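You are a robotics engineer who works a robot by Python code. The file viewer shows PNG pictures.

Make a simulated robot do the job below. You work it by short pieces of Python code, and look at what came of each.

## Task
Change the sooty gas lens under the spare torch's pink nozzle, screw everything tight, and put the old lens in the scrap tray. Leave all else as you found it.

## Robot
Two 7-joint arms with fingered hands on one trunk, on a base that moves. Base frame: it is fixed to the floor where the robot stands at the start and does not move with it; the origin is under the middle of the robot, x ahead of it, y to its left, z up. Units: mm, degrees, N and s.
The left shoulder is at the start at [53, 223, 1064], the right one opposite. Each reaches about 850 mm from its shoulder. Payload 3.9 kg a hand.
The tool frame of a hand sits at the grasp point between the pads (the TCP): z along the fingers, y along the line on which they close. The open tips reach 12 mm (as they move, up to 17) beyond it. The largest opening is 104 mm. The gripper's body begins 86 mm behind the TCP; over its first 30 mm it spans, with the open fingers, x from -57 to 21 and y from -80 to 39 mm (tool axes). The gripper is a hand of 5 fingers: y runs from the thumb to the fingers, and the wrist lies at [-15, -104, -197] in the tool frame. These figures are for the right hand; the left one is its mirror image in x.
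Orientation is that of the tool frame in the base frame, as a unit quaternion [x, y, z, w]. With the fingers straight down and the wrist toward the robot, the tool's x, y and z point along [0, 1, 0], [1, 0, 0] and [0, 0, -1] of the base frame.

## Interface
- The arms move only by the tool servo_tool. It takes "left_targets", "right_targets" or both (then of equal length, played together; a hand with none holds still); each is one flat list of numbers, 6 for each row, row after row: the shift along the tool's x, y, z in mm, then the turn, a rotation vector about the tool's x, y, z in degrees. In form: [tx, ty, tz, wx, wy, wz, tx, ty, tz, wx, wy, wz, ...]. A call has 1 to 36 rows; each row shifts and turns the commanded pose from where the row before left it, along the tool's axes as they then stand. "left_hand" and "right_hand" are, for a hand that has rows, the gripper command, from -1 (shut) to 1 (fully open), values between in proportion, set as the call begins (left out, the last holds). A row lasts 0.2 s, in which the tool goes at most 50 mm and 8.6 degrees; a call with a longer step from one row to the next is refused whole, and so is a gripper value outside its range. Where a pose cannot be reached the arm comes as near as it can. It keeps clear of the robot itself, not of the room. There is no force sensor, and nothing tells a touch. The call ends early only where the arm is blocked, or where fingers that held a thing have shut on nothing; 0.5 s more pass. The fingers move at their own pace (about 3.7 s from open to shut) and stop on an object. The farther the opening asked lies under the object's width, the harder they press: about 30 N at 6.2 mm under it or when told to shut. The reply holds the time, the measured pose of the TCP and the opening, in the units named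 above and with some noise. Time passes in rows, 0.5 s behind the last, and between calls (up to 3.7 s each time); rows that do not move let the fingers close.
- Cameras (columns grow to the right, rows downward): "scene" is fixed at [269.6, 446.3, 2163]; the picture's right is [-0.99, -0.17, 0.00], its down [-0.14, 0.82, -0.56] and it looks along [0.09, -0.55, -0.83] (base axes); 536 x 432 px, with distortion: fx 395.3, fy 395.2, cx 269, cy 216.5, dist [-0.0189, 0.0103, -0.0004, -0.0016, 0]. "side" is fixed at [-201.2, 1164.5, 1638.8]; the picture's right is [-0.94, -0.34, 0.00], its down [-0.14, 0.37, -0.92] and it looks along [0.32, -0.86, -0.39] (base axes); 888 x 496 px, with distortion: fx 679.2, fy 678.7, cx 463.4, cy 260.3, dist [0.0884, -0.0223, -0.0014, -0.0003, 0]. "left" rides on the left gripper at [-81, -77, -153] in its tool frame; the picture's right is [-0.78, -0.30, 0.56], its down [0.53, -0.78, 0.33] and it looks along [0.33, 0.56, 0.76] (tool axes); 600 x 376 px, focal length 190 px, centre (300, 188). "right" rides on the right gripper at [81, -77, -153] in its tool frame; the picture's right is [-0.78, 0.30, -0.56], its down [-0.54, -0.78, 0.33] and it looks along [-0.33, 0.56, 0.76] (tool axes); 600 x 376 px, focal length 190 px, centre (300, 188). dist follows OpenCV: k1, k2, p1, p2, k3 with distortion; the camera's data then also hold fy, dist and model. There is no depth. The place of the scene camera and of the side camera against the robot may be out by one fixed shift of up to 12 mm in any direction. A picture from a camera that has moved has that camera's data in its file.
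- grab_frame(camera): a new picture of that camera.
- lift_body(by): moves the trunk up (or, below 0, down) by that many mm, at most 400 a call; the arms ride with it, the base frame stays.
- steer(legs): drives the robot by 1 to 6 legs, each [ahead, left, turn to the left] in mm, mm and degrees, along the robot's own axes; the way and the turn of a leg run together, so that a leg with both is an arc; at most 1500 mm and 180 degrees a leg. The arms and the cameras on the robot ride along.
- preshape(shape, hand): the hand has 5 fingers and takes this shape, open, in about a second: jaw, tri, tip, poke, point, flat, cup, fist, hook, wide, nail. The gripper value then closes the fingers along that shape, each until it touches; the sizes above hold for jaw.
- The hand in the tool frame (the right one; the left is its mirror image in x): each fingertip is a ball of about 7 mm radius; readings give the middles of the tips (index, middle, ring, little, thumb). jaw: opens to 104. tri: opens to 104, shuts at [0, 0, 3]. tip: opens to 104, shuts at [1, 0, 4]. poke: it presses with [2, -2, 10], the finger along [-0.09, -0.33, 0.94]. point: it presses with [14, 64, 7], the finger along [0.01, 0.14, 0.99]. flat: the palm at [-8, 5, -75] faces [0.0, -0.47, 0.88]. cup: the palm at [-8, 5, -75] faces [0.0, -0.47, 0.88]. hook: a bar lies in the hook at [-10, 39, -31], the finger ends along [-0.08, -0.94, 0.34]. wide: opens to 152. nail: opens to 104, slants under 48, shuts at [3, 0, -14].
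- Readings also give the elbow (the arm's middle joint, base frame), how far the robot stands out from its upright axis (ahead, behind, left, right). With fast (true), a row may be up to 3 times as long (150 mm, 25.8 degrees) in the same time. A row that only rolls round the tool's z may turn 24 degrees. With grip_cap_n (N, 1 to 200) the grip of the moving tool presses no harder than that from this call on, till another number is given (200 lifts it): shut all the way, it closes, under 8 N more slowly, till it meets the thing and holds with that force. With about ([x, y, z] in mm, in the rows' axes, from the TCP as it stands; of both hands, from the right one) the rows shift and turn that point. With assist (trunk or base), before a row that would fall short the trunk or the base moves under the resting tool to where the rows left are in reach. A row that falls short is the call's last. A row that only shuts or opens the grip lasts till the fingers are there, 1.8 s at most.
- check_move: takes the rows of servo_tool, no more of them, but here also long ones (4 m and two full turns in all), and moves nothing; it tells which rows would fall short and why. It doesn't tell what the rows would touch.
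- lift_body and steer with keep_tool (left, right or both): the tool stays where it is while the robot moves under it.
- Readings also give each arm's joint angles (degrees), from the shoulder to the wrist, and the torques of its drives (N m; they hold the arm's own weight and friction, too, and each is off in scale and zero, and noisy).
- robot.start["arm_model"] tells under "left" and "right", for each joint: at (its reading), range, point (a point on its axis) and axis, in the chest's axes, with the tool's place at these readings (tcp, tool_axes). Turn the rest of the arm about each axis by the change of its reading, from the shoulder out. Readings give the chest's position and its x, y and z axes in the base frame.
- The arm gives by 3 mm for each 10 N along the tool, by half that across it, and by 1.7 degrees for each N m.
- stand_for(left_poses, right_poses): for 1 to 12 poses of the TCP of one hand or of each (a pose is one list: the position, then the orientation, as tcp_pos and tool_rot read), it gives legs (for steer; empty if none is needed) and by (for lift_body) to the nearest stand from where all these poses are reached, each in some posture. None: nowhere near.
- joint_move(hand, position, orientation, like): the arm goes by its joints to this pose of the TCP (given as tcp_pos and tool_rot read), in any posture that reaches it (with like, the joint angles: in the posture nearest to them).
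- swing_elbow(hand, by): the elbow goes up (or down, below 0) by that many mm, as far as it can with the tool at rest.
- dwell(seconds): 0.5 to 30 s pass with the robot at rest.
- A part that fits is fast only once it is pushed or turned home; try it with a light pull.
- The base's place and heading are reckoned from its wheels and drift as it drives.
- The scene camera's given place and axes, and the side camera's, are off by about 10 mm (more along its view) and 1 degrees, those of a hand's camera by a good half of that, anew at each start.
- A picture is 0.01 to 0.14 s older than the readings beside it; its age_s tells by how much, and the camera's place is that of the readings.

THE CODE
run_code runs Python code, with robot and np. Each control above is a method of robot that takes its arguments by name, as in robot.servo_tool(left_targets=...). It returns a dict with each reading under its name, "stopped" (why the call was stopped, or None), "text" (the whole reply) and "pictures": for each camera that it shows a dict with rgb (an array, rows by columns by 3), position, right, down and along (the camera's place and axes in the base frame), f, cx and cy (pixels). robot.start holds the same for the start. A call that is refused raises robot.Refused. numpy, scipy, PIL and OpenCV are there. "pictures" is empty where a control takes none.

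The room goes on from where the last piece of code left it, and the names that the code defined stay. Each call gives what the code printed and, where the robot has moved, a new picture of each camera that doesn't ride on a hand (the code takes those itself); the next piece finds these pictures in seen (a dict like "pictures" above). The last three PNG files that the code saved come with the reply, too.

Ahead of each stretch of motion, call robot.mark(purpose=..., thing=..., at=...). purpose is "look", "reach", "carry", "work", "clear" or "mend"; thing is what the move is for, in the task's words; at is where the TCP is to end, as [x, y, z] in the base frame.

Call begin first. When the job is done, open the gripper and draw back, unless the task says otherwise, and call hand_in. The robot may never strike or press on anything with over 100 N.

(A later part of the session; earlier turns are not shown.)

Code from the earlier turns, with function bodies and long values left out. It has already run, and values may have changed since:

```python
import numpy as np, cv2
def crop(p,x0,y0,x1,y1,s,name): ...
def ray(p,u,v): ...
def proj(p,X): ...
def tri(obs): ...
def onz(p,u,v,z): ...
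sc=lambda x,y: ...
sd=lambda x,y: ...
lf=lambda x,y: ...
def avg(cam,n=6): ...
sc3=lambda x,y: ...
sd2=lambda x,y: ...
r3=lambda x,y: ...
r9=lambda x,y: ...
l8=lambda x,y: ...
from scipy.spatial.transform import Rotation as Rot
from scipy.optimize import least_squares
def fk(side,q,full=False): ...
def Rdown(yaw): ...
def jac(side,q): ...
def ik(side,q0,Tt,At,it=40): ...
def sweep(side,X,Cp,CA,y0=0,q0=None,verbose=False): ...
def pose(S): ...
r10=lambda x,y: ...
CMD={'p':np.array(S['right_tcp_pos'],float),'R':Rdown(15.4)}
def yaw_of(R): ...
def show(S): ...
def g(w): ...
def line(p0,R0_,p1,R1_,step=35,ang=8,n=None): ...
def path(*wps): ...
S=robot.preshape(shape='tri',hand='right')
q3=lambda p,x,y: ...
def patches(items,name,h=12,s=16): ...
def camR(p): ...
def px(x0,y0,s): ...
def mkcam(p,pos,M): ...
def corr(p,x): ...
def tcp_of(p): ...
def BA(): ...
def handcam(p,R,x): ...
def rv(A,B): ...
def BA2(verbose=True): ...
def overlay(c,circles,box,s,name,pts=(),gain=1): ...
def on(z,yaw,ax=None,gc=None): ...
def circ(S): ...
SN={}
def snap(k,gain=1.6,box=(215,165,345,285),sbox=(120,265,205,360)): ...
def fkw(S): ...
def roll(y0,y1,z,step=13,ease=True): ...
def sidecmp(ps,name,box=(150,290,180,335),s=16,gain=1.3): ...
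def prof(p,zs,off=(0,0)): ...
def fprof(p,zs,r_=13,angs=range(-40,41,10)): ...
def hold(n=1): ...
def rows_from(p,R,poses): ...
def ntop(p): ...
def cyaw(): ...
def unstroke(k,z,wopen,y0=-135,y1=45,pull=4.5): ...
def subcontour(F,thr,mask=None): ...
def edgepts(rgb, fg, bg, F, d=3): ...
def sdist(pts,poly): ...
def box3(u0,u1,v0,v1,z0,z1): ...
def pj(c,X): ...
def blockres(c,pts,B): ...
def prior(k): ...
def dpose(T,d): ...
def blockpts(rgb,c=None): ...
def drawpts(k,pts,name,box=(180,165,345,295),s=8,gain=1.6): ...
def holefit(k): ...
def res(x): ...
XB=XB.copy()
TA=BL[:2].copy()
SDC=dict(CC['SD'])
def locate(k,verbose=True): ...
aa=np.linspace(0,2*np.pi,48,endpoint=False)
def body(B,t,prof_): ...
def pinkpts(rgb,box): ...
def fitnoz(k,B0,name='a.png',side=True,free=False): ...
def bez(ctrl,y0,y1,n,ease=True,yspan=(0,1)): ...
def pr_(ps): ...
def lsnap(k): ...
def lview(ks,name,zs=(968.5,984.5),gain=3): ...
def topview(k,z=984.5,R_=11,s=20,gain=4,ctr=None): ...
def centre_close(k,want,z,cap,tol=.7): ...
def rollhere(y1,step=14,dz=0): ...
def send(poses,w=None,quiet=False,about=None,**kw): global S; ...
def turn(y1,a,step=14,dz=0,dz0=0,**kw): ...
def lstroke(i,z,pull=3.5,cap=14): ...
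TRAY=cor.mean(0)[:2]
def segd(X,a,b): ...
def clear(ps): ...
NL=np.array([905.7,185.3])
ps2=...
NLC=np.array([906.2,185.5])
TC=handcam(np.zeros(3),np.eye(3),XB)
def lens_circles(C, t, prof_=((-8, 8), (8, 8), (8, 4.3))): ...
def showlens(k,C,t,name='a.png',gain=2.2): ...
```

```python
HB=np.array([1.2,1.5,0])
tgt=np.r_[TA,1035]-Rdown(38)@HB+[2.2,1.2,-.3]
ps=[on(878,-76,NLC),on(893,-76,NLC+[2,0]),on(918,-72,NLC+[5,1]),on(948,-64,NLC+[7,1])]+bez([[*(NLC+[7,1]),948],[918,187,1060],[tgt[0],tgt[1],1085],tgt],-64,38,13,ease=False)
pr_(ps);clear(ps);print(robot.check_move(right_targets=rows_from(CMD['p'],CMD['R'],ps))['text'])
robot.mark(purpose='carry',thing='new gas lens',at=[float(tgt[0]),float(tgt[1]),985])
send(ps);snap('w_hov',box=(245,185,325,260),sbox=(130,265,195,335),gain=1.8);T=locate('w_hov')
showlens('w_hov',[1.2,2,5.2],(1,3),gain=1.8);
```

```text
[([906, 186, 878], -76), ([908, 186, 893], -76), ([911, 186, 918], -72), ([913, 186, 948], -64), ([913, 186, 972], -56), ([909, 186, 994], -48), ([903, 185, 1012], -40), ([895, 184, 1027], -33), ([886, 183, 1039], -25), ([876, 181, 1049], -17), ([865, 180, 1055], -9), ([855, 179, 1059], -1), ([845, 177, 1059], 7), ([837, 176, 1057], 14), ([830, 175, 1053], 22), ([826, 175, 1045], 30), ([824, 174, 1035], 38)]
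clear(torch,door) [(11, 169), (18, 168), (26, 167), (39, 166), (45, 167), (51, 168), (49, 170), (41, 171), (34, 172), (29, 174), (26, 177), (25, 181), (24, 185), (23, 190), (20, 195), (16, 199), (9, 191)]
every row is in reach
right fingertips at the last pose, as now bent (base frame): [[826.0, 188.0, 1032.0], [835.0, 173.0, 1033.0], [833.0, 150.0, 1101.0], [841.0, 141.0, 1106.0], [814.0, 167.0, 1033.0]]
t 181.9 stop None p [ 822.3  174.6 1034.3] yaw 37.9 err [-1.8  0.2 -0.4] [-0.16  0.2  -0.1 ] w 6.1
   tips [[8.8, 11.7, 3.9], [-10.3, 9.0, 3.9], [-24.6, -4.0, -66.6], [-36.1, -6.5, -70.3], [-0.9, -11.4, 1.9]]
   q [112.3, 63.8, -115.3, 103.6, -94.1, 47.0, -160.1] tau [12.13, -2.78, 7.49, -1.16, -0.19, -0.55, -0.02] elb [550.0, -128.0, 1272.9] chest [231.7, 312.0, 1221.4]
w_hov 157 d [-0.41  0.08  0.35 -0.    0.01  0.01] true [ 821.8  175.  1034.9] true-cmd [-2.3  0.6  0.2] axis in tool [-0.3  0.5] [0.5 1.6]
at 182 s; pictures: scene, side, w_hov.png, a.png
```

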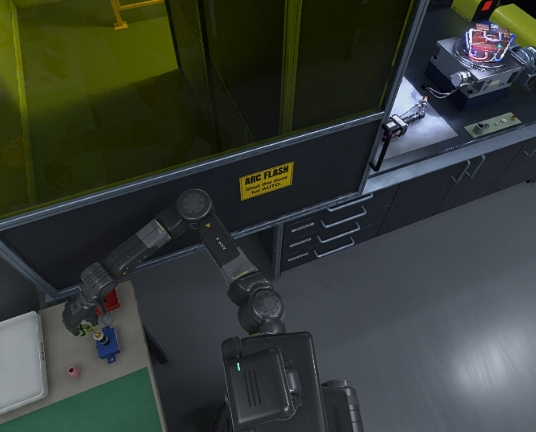

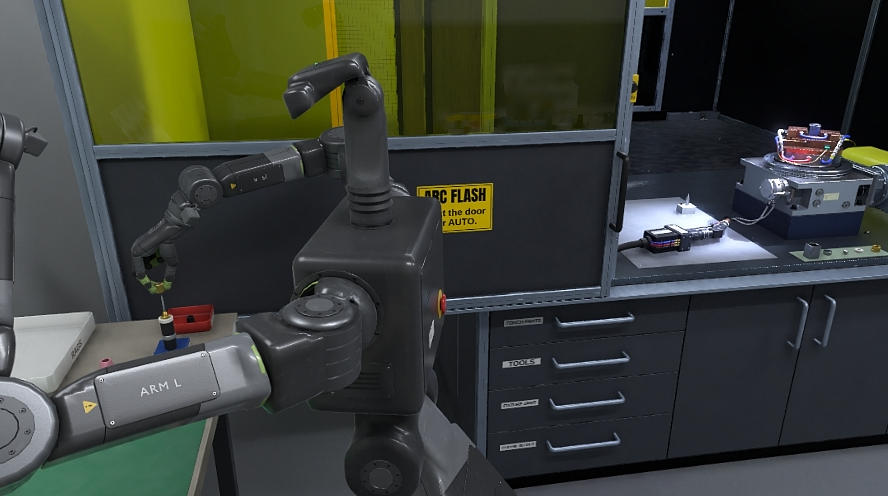

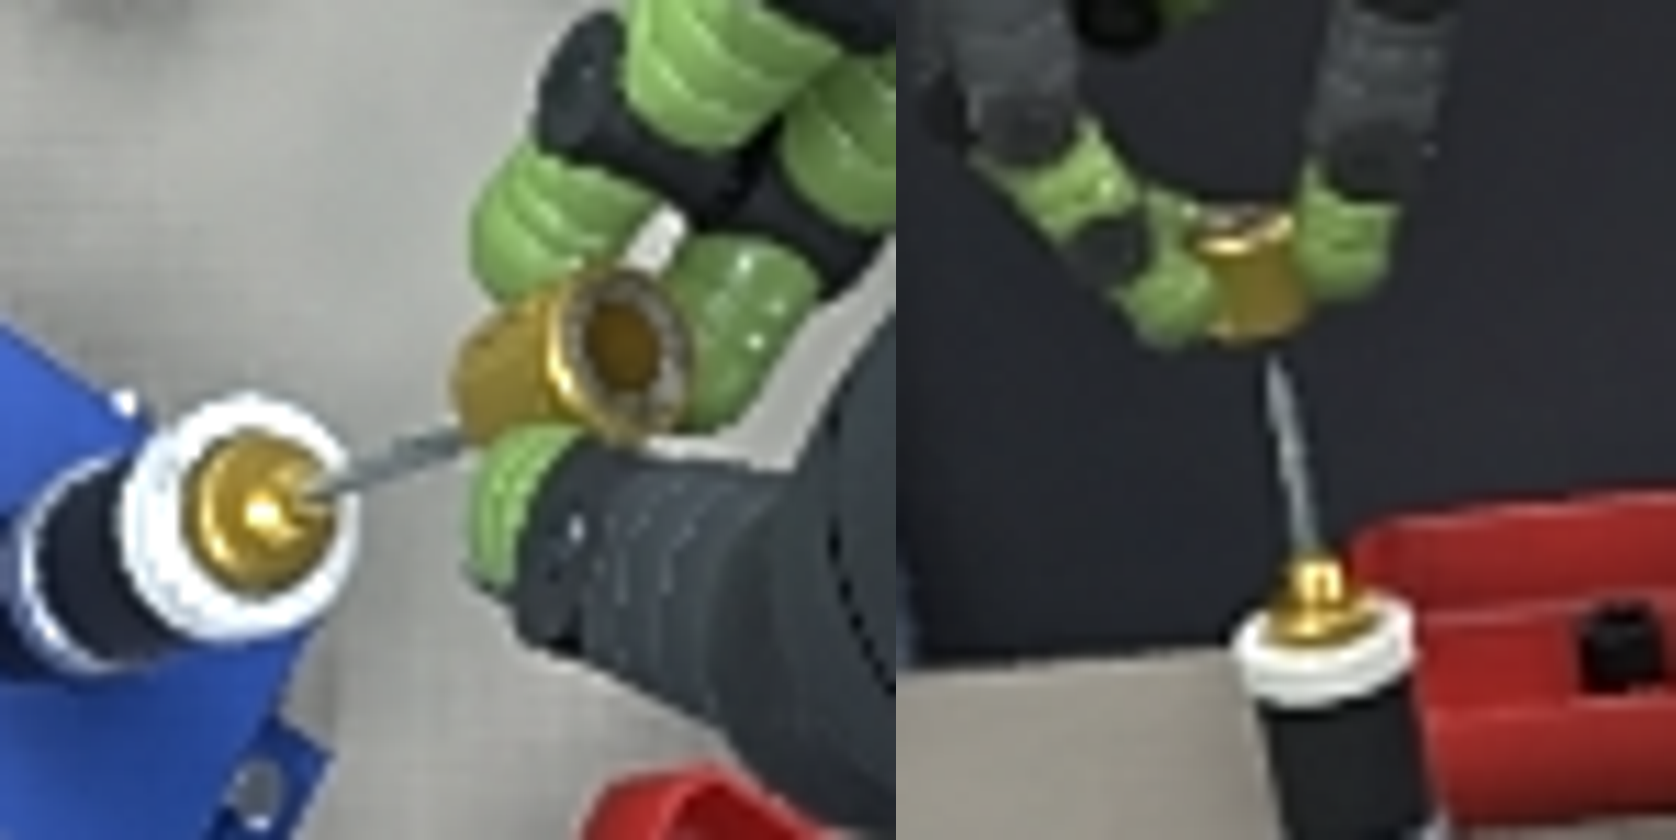

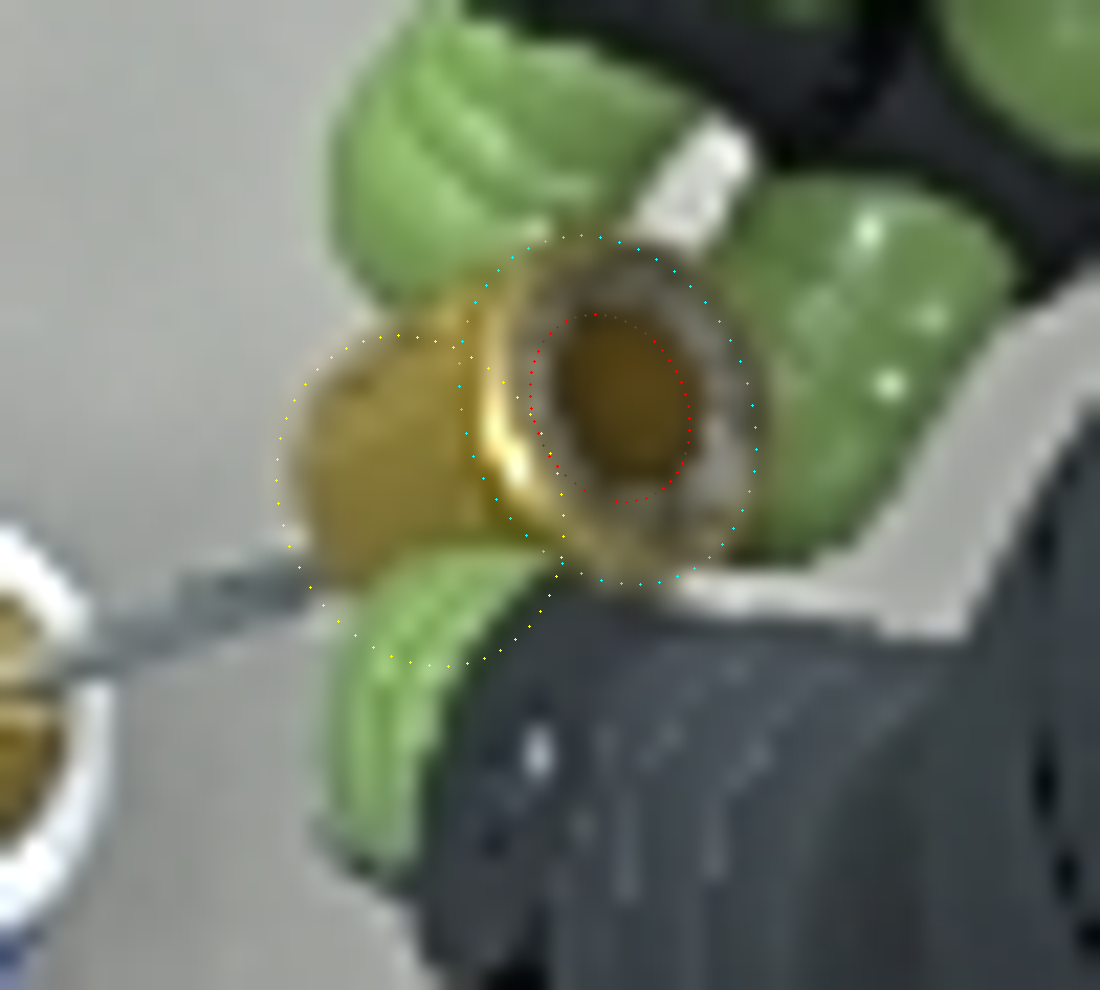

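```python
c22=px(272,198,22)
def fitlens(hole,edge,z0=5.2,bias=(7,2)):
    E=np.array([c22(*e) for e in edge]);H=np.array(c22(hole[0]-bias[0],hole[1]-bias[1]))
    def f(x):
        cs_=lens_circles(x[:3],x[3:5],((-8,8.15),(8,8.15)))
        return np.r_[(pj(TC,cs_[1].mean(0))[0]-H)/.2,sdist(E,pj(TC,np.vstack(cs_)))/.3,(x[2]-z0)/.4]
    s=least_squares(f,[1,1.5,z0,0,0]);print('C',s.x[:3].round(2),'lean',s.x[3:].round(1),'sd',np.sqrt(np.diag(np.linalg.inv(s.jac.T@s.jac))).round(1),'bottom',lens_circles(s.x[:3],s.x[3:])[0].mean(0).round(2));return s.x
fitlens((622,453),[(278,510),(295,415),(345,372),(420,333),(300,612),(370,680),(450,700),(660,648),(772,500)])
LX=fitlens((628,402),[(292,470),(305,400),(345,345),(400,315),(470,275),(305,545),(600,235),(768,440),(640,585),(705,562)])
def sideov(k,x,name='b.png'):
    T=SN[k]['T'];cs_=[proj(SDC,T[0]+c@T[1].T) for c in lens_circles(x[:3],x[3:5])[:2]];u,v=cs_[0].mean(0).round().astype(int)
    drawpts(SN[k]['s']['rgb'],cs_+[proj(SDC,[[*TA,z] for z in range(965,1016,2)])],name,(u-16,v-18,u+16,v+16),28,1.6)
showlens('w_hov',LX[:3],LX[3:],gain=1.8);sideov('w_hov',LX)
```

```text
C [0.5  0.43 5.06] lean [-1.4  0.5] sd [0.2 0.2 0.4 1.3 1.3] bottom [ 0.7   0.36 13.06]
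C [0.68 2.79 5.29] lean [2.3 1.5] sd [0.2 0.3 0.4 1.2 1.8] bottom [ 0.36  2.58 13.28]
at 182 s; pictures: a.png, b.png
```

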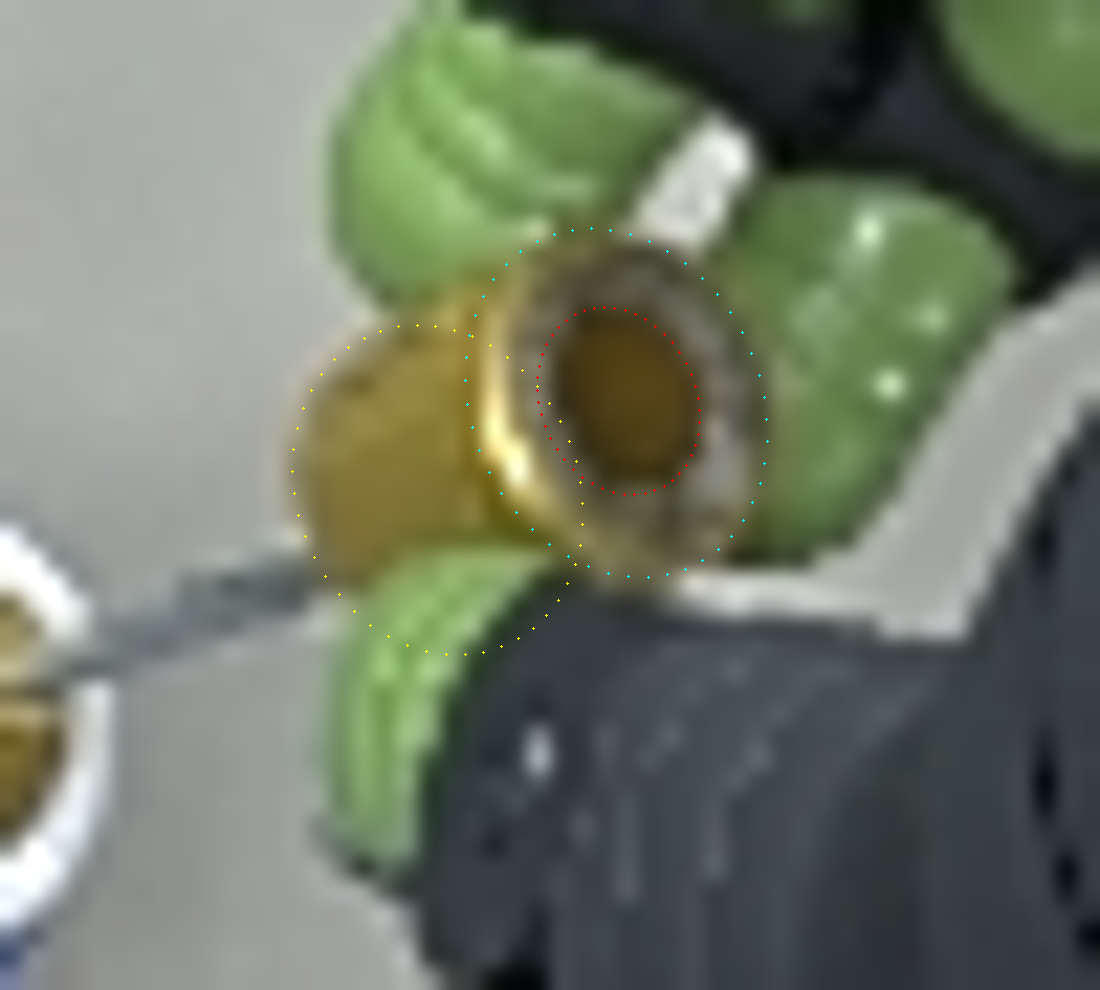

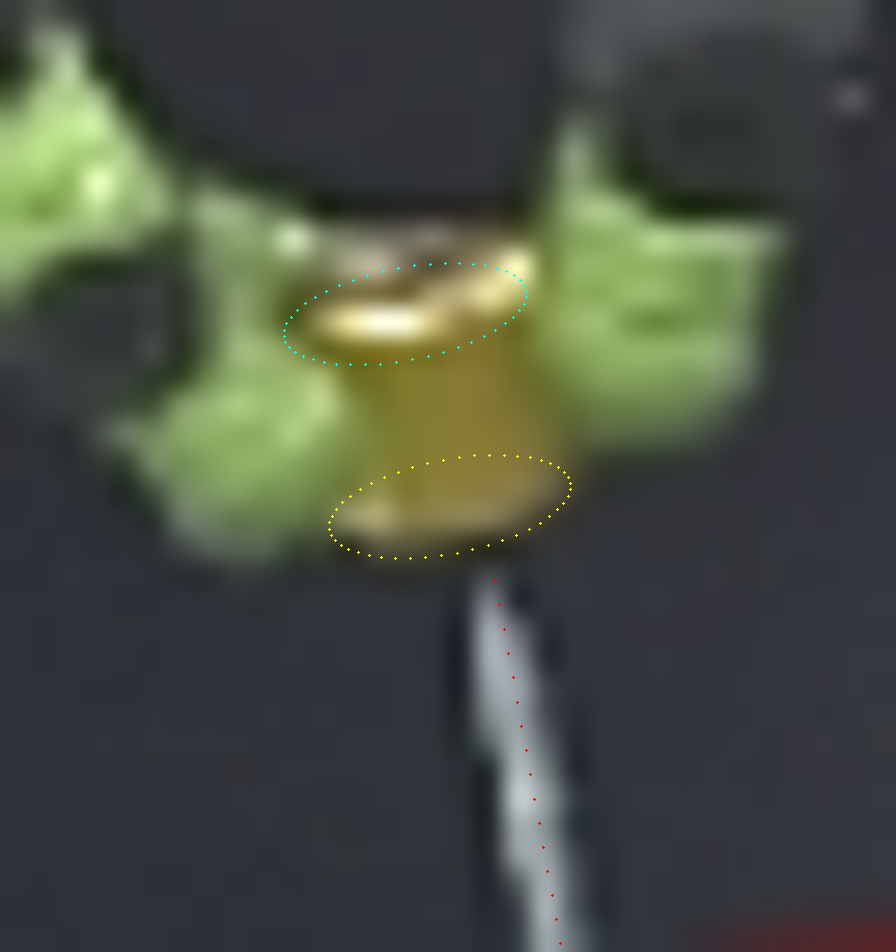

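```python
HB=np.array([.8,2.0,12.5])
T=SN['w_hov']['T'];d=np.r_[TA-(T[0]+T[1]@HB)[:2],0];print(d)
p1=CMD['p']+d
send([(np.r_[p1[:2],z],CMD['R']) for z in (1032.5,1028,1021,1012,1003,996,992)]);snap('w_low',box=(245,185,325,260),sbox=(135,285,195,340),gain=1.8);T=locate('w_low')
print('bottom off axis',((T[0]+T[1]@HB)-np.r_[TA,0]).round(2))
LX2=np.array([1.2,2.2,4.4,2.3,1.5])
drawpts('w_low',[pj(TC,x) for x in lens_circles(LX2[:3],LX2[3:])[:2]]+[pj(SN['w_low']['cam'],np.array([[*TA,z] for z in range(965,1016,1)]))],'a.png',(262,195,332,250),18,1.8);sideov('w_low',LX2)
```

```text
[-0.41080241 -1.75778965  0.        ]
t 184.6 stop None p [823.7 171.8 994.5] yaw 37.9 err [ 0.  -0.8  2.5] [-0.16  0.2  -0.1 ] w 6.2
   tips [[8.8, 11.7, 3.9], [-8.8, 8.9, 2.8], [-24.6, -4.0, -66.6], [-36.1, -6.5, -70.3], [-0.9, -11.4, 1.9]]
   q [107.1, 63.7, -116.5, 102.9, -98.3, 41.9, -158.7] tau [12.13, -3.0, 6.95, -1.5, -0.07, -0.46, -0.16] elb [554.4, -126.9, 1257.6] chest [231.7, 311.9, 1221.4]
w_low 163 d [-0.09  0.05 -0.02 -0.   -0.    0.01] true [823.3 172.  993.5] true-cmd [-0.4 -0.6  1.5] axis in tool [3.  1.1] [1.4 1.2]
bottom off axis [  1.98  -1.24 981.01]
at 185 s; pictures: scene, side, w_low.png, a.png, b.png
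```

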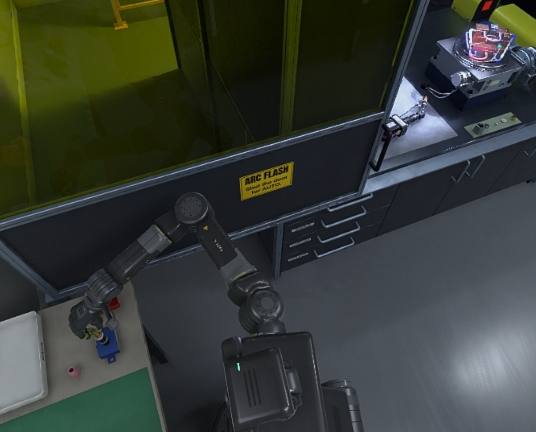

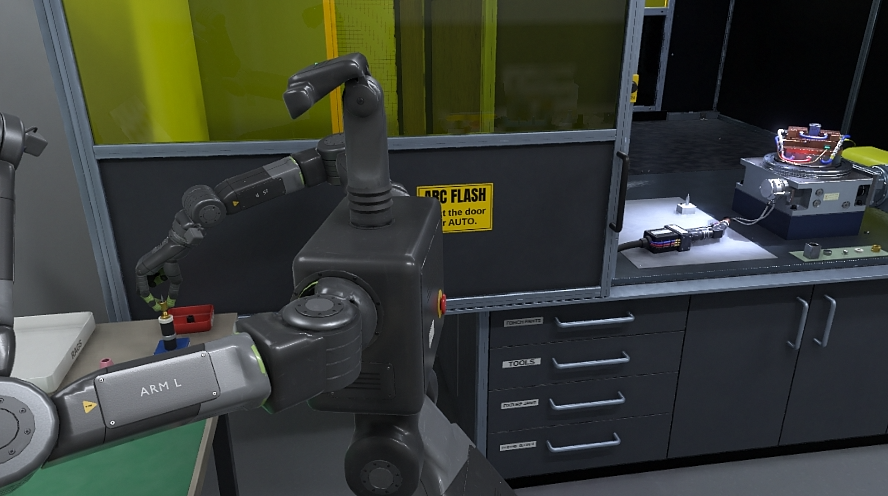

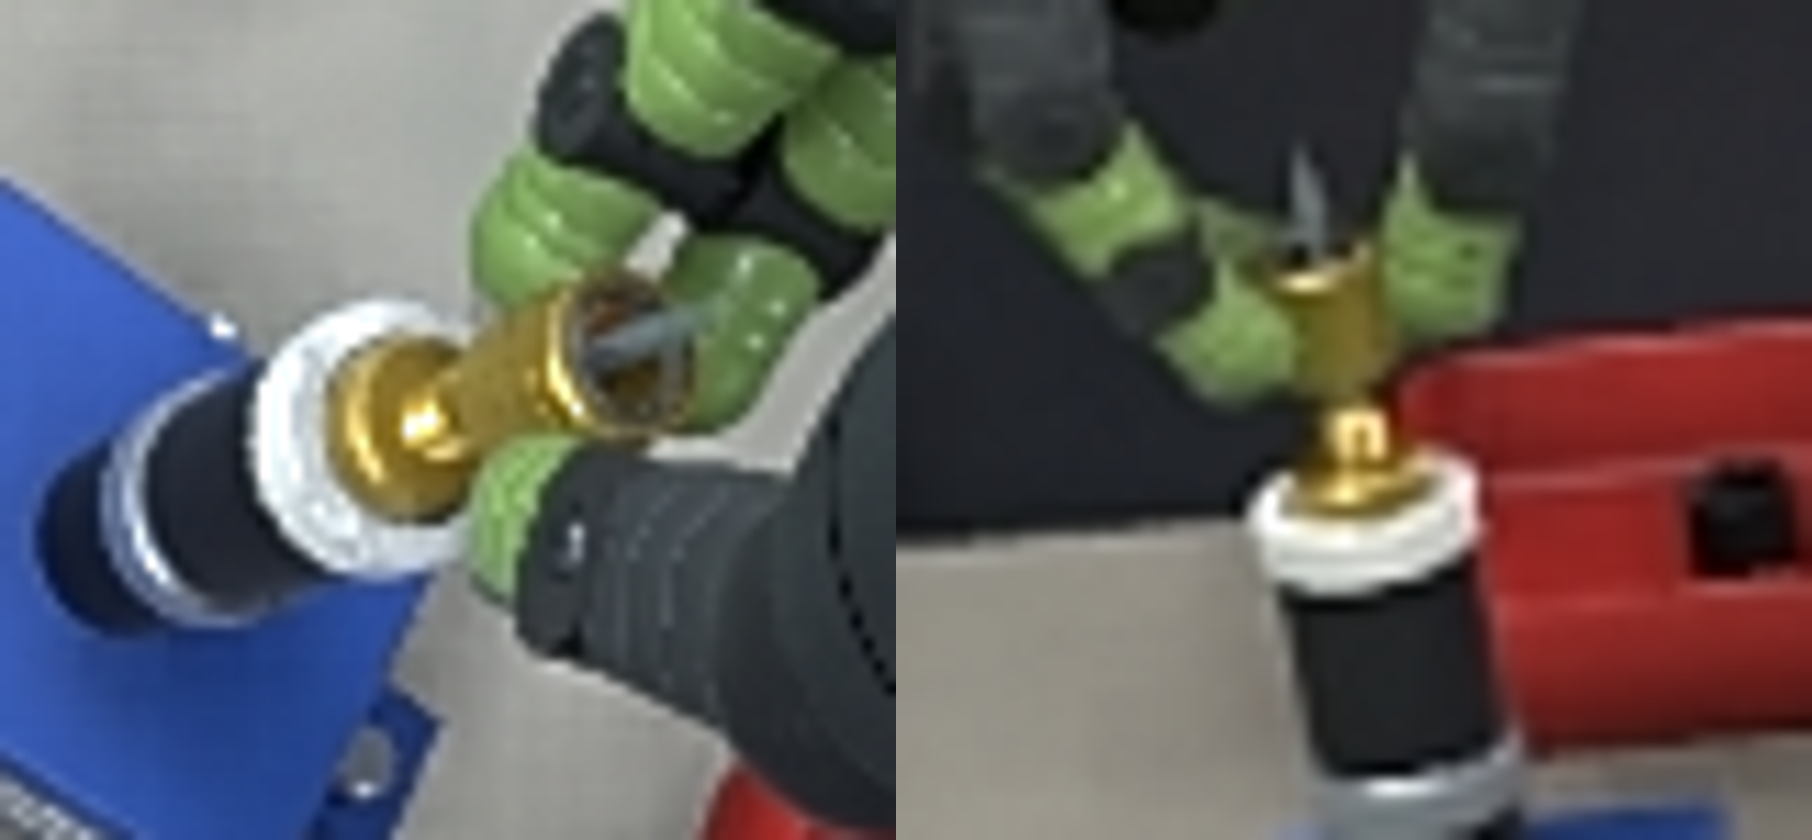

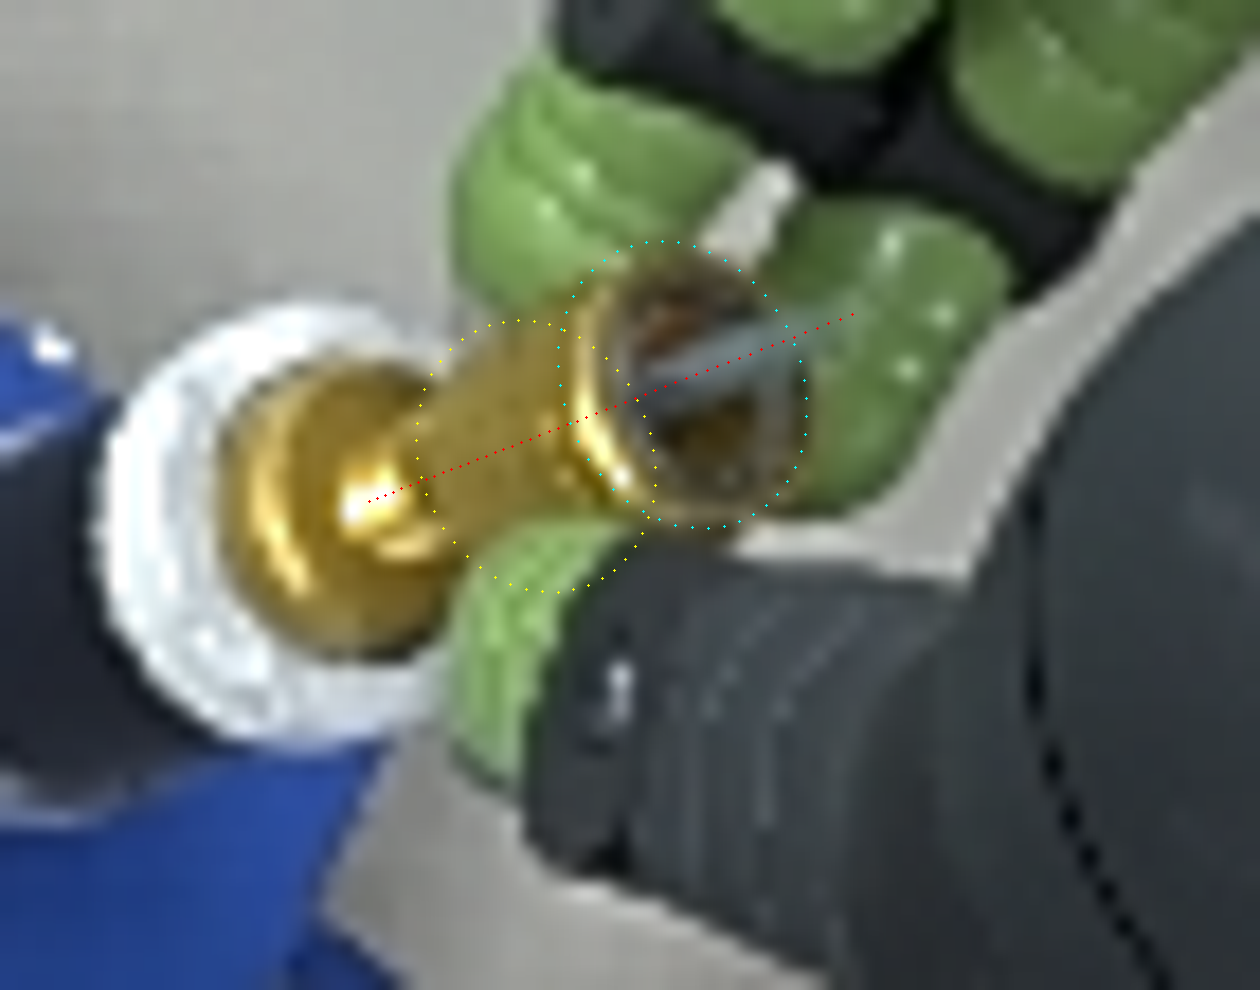

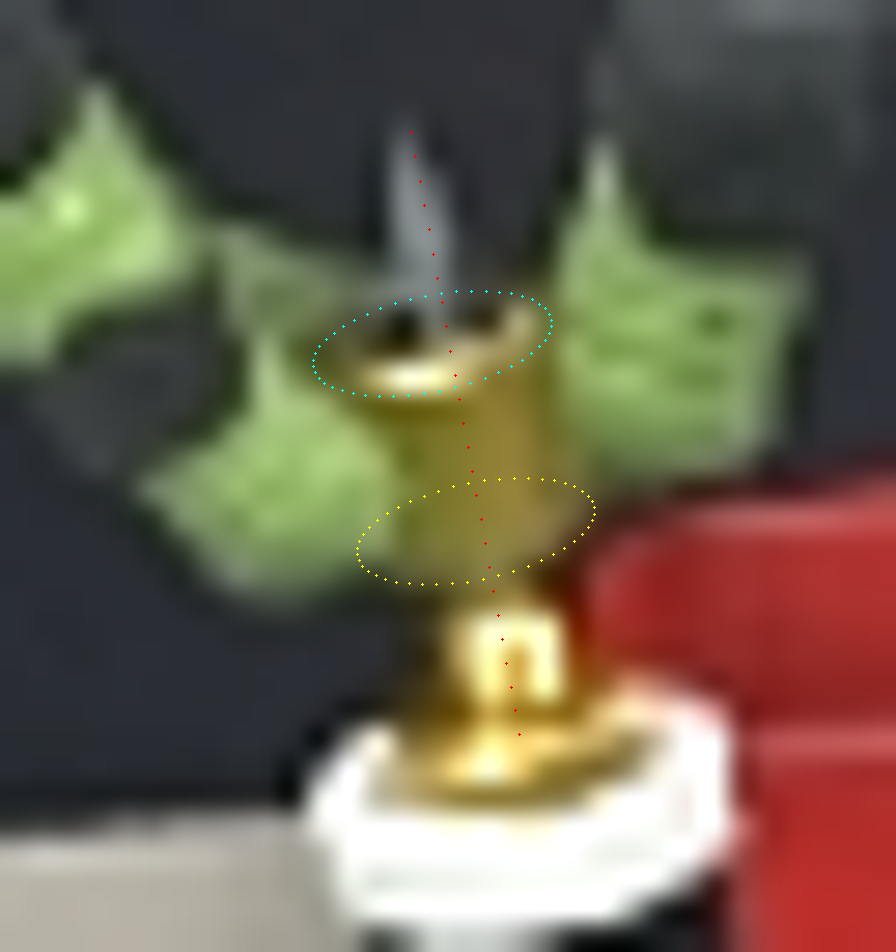

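```python
HB=np.array([.6,1.6,12.6])
def wsnap(k): 
    snap(k,box=(245,185,325,260),sbox=(135,285,195,340),gain=1.8);T=locate(k);print('  bottom off axis',((T[0]+T[1]@HB)-np.r_[TA,0]).round(2));return T
d=np.r_[TA-(T[0]+T[1]@HB)[:2],-3];print(d)
send([(CMD['p']+d,CMD['R'])]);T=wsnap('w_low2')
LX2=np.array([1.,1.8,4.6,2.3,1.5])
drawpts('w_low2',[pj(TC,x) for x in lens_circles(LX2[:3],LX2[3:])[:2]]+[pj(SN['w_low2']['cam'],np.array([[*TA,z] for z in range(965,1016,1)]))],'a.png',(262,195,332,250),18,1.8);sideov('w_low2',LX2)
```

```text
[-1.7849868   1.64796744 -3.        ]
t 185.1 stop None p [820.8 173.2 991.5] yaw 37.9 err [-1.1 -1.1  2.5] [-0.16  0.2  -0.1 ] w 6.2
   tips [[8.8, 11.7, 3.9], [-8.8, 8.9, 2.8], [-24.6, -4.0, -66.6], [-36.1, -6.5, -70.3], [-0.9, -11.4, 1.9]]
   q [106.9, 63.6, -116.6, 103.4, -99.2, 41.7, -157.8] tau [12.24, -2.86, 7.26, -0.63, -0.23, -0.64, -0.04] elb [554.4, -126.9, 1257.6] chest [231.7, 311.9, 1221.4]
w_low2 172 d [ 0.18  0.27  0.26 -0.   -0.01  0.03] true [821.3 173.7 991.2] true-cmd [-0.6 -0.6  2.2] axis in tool [0.4 1.7] [1.4 1.2]
  bottom off axis [-2.6000e-01  6.0000e-02  9.7858e+02]
at 185 s; pictures: scene, side, w_low2.png, a.png, b.png
```

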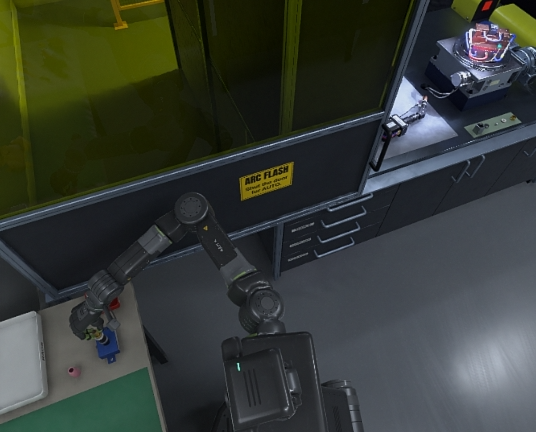

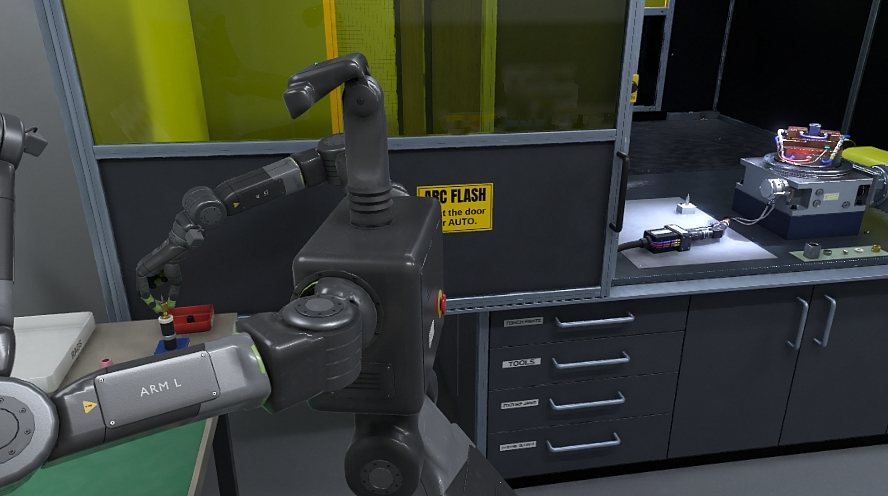

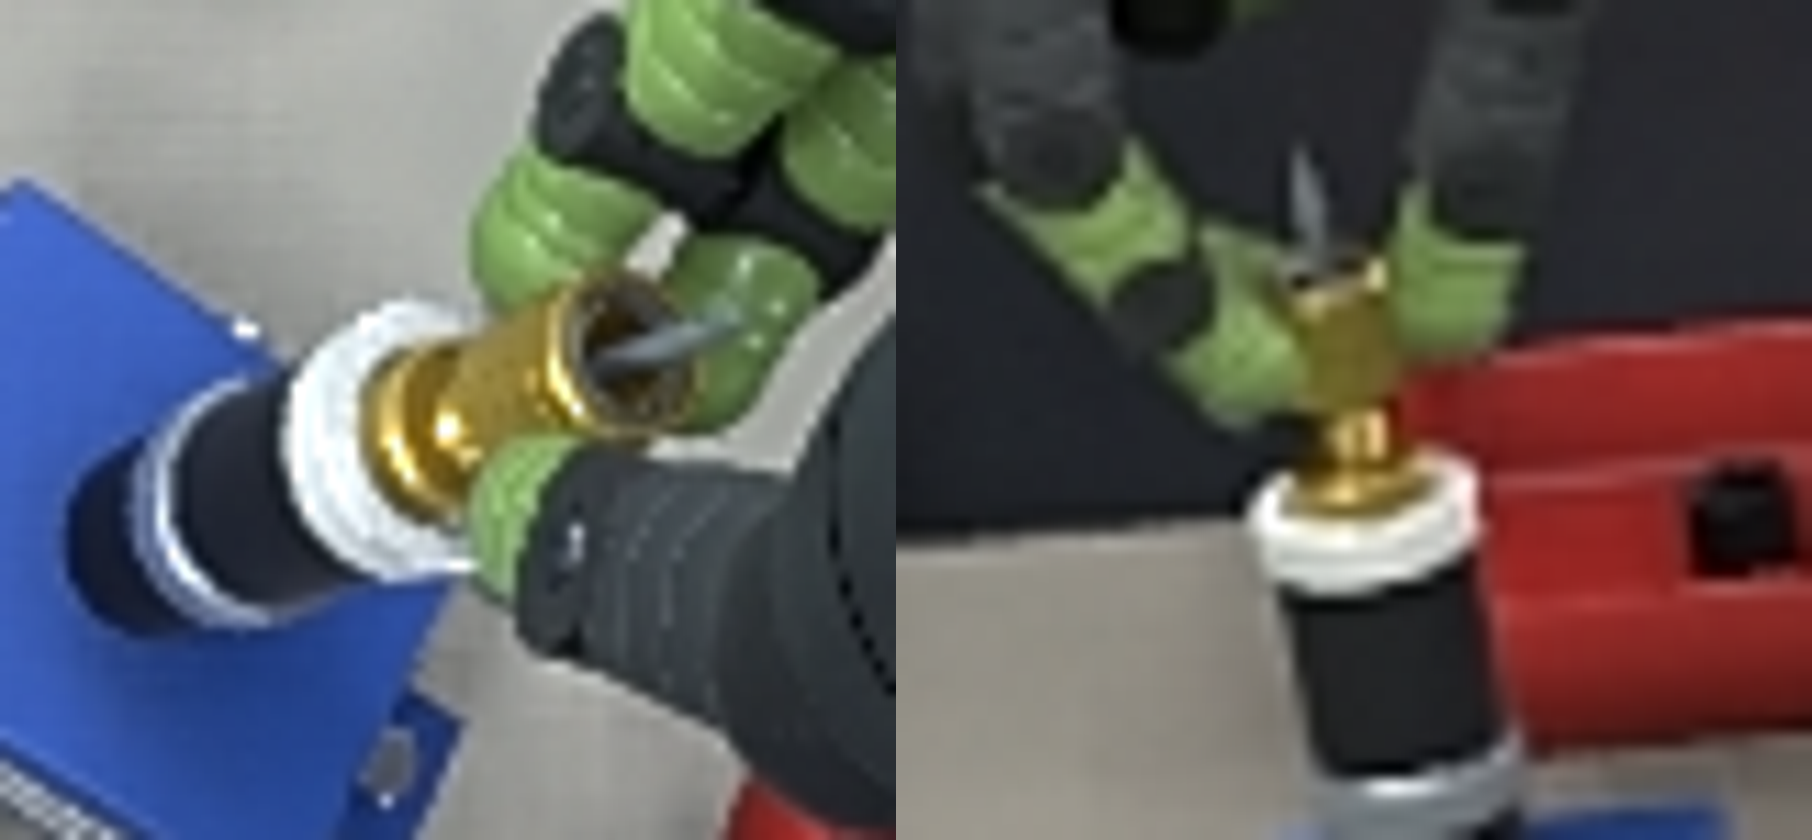

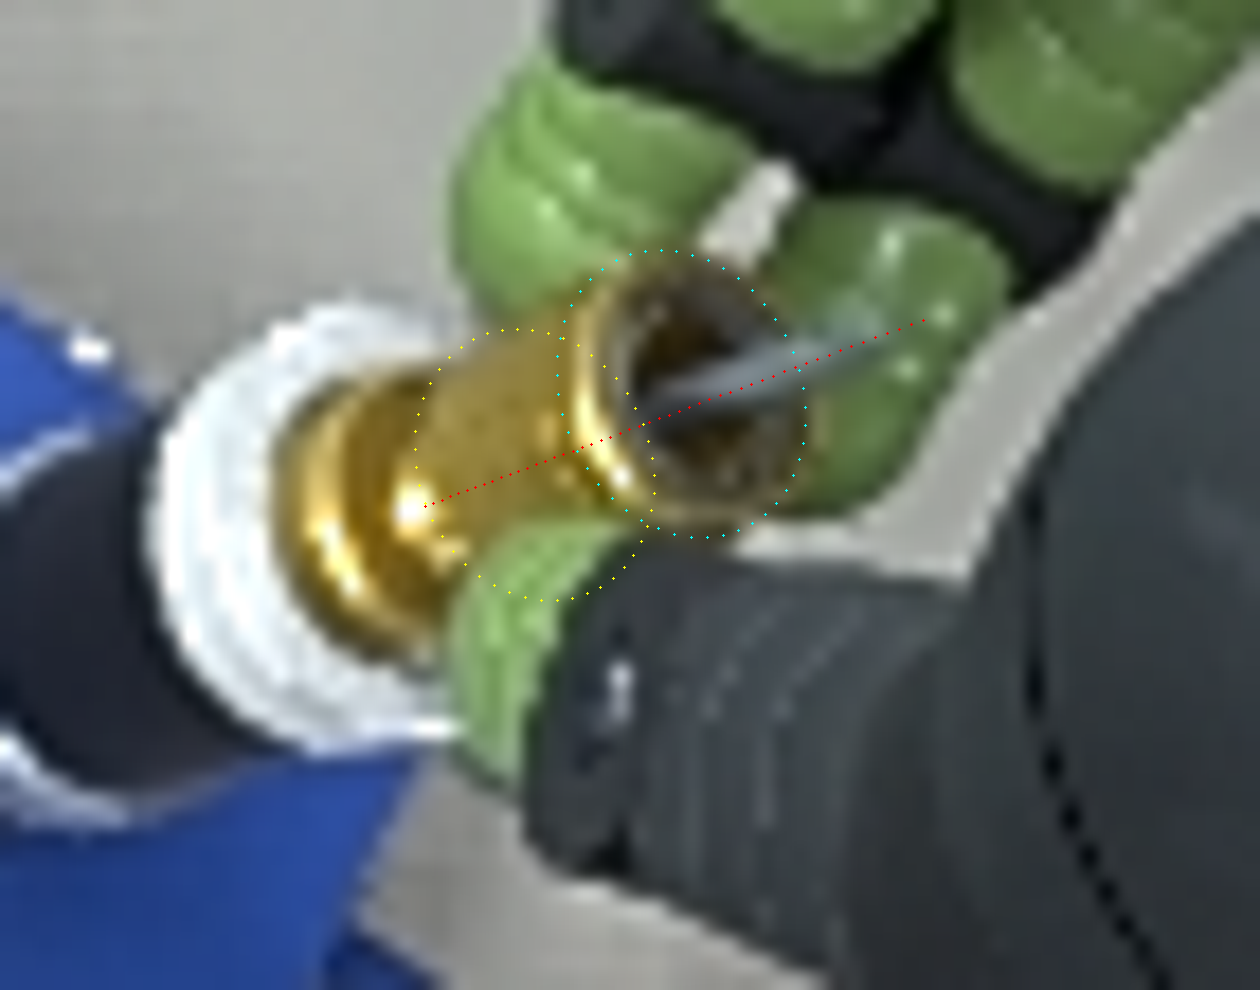

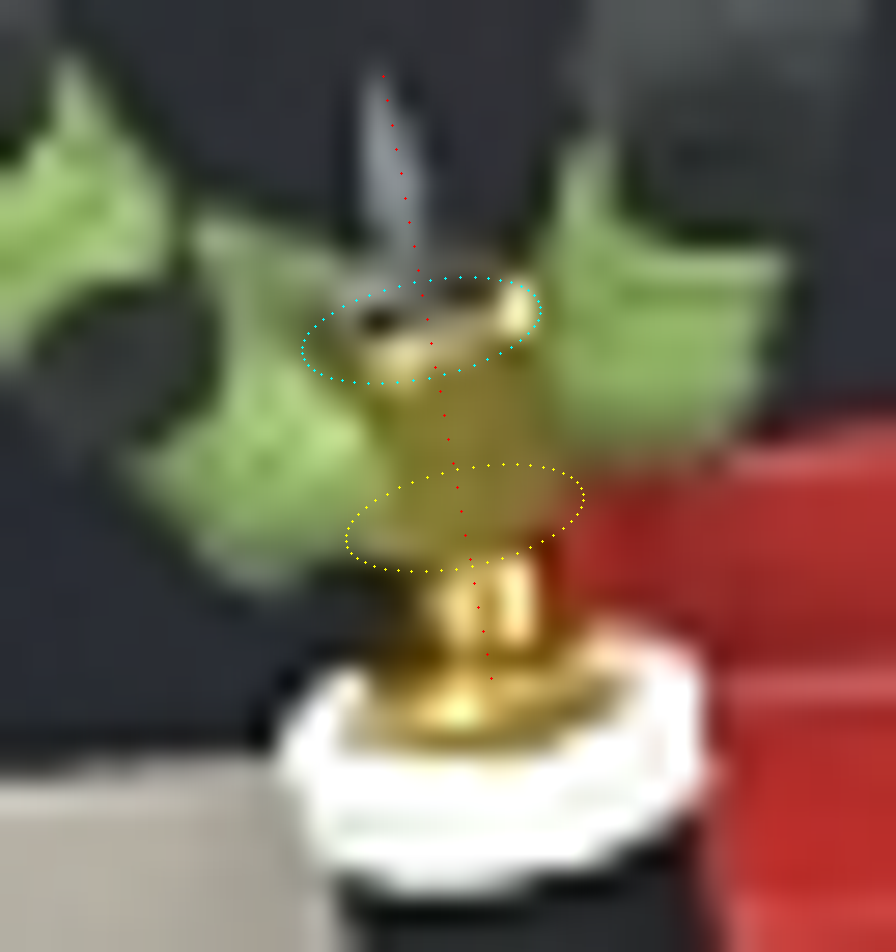

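```python
p0=CMD['p'].copy()
send([(p0-[0,0,d],CMD['R']) for d in (2.5,5,7,8.3)]);T=wsnap('w_on')
def wview(k,zb=971.5,name='a.png',gain=1.8):
    c=SN[k]['cam'];return drawpts(k,[pj(c,x) for x in body(np.r_[TA,zb],(0,0),[(0,8),(16,8),(16.4,4)])],name,(267,198,327,248),18,gain)
wview('w_on');sideov('w_on',LX2)
```

```text
t 186.4 stop None p [821.  173.  983.4] yaw 37.9 err [-0.9 -1.3  2.7] [-0.21  0.1  -0.1 ] w 7.0
   tips [[8.8, 11.7, 3.9], [-8.8, 8.9, 2.8], [-24.6, -4.0, -66.6], [-36.1, -6.5, -70.3], [-0.9, -11.4, 1.9]]
   q [105.9, 63.6, -116.8, 103.5, -100.6, 40.7, -156.9] tau [11.4, -2.74, 6.3, 0.65, 0.43, -0.29, -0.07] elb [554.5, -123.7, 1256.6] chest [232.2, 311.8, 1221.4]
w_on 178 d [ 0.5   0.21  0.02  0.01 -0.02  0.  ] true [821.  173.6 983.1] true-cmd [-0.9 -0.6  2.4] axis in tool [0.3 1.9] [1.4 1.2]
  bottom off axis [-4.9000e-01 -1.0000e-02  9.7053e+02]
at 186 s; pictures: scene, side, w_on.png, a.png, b.png
```

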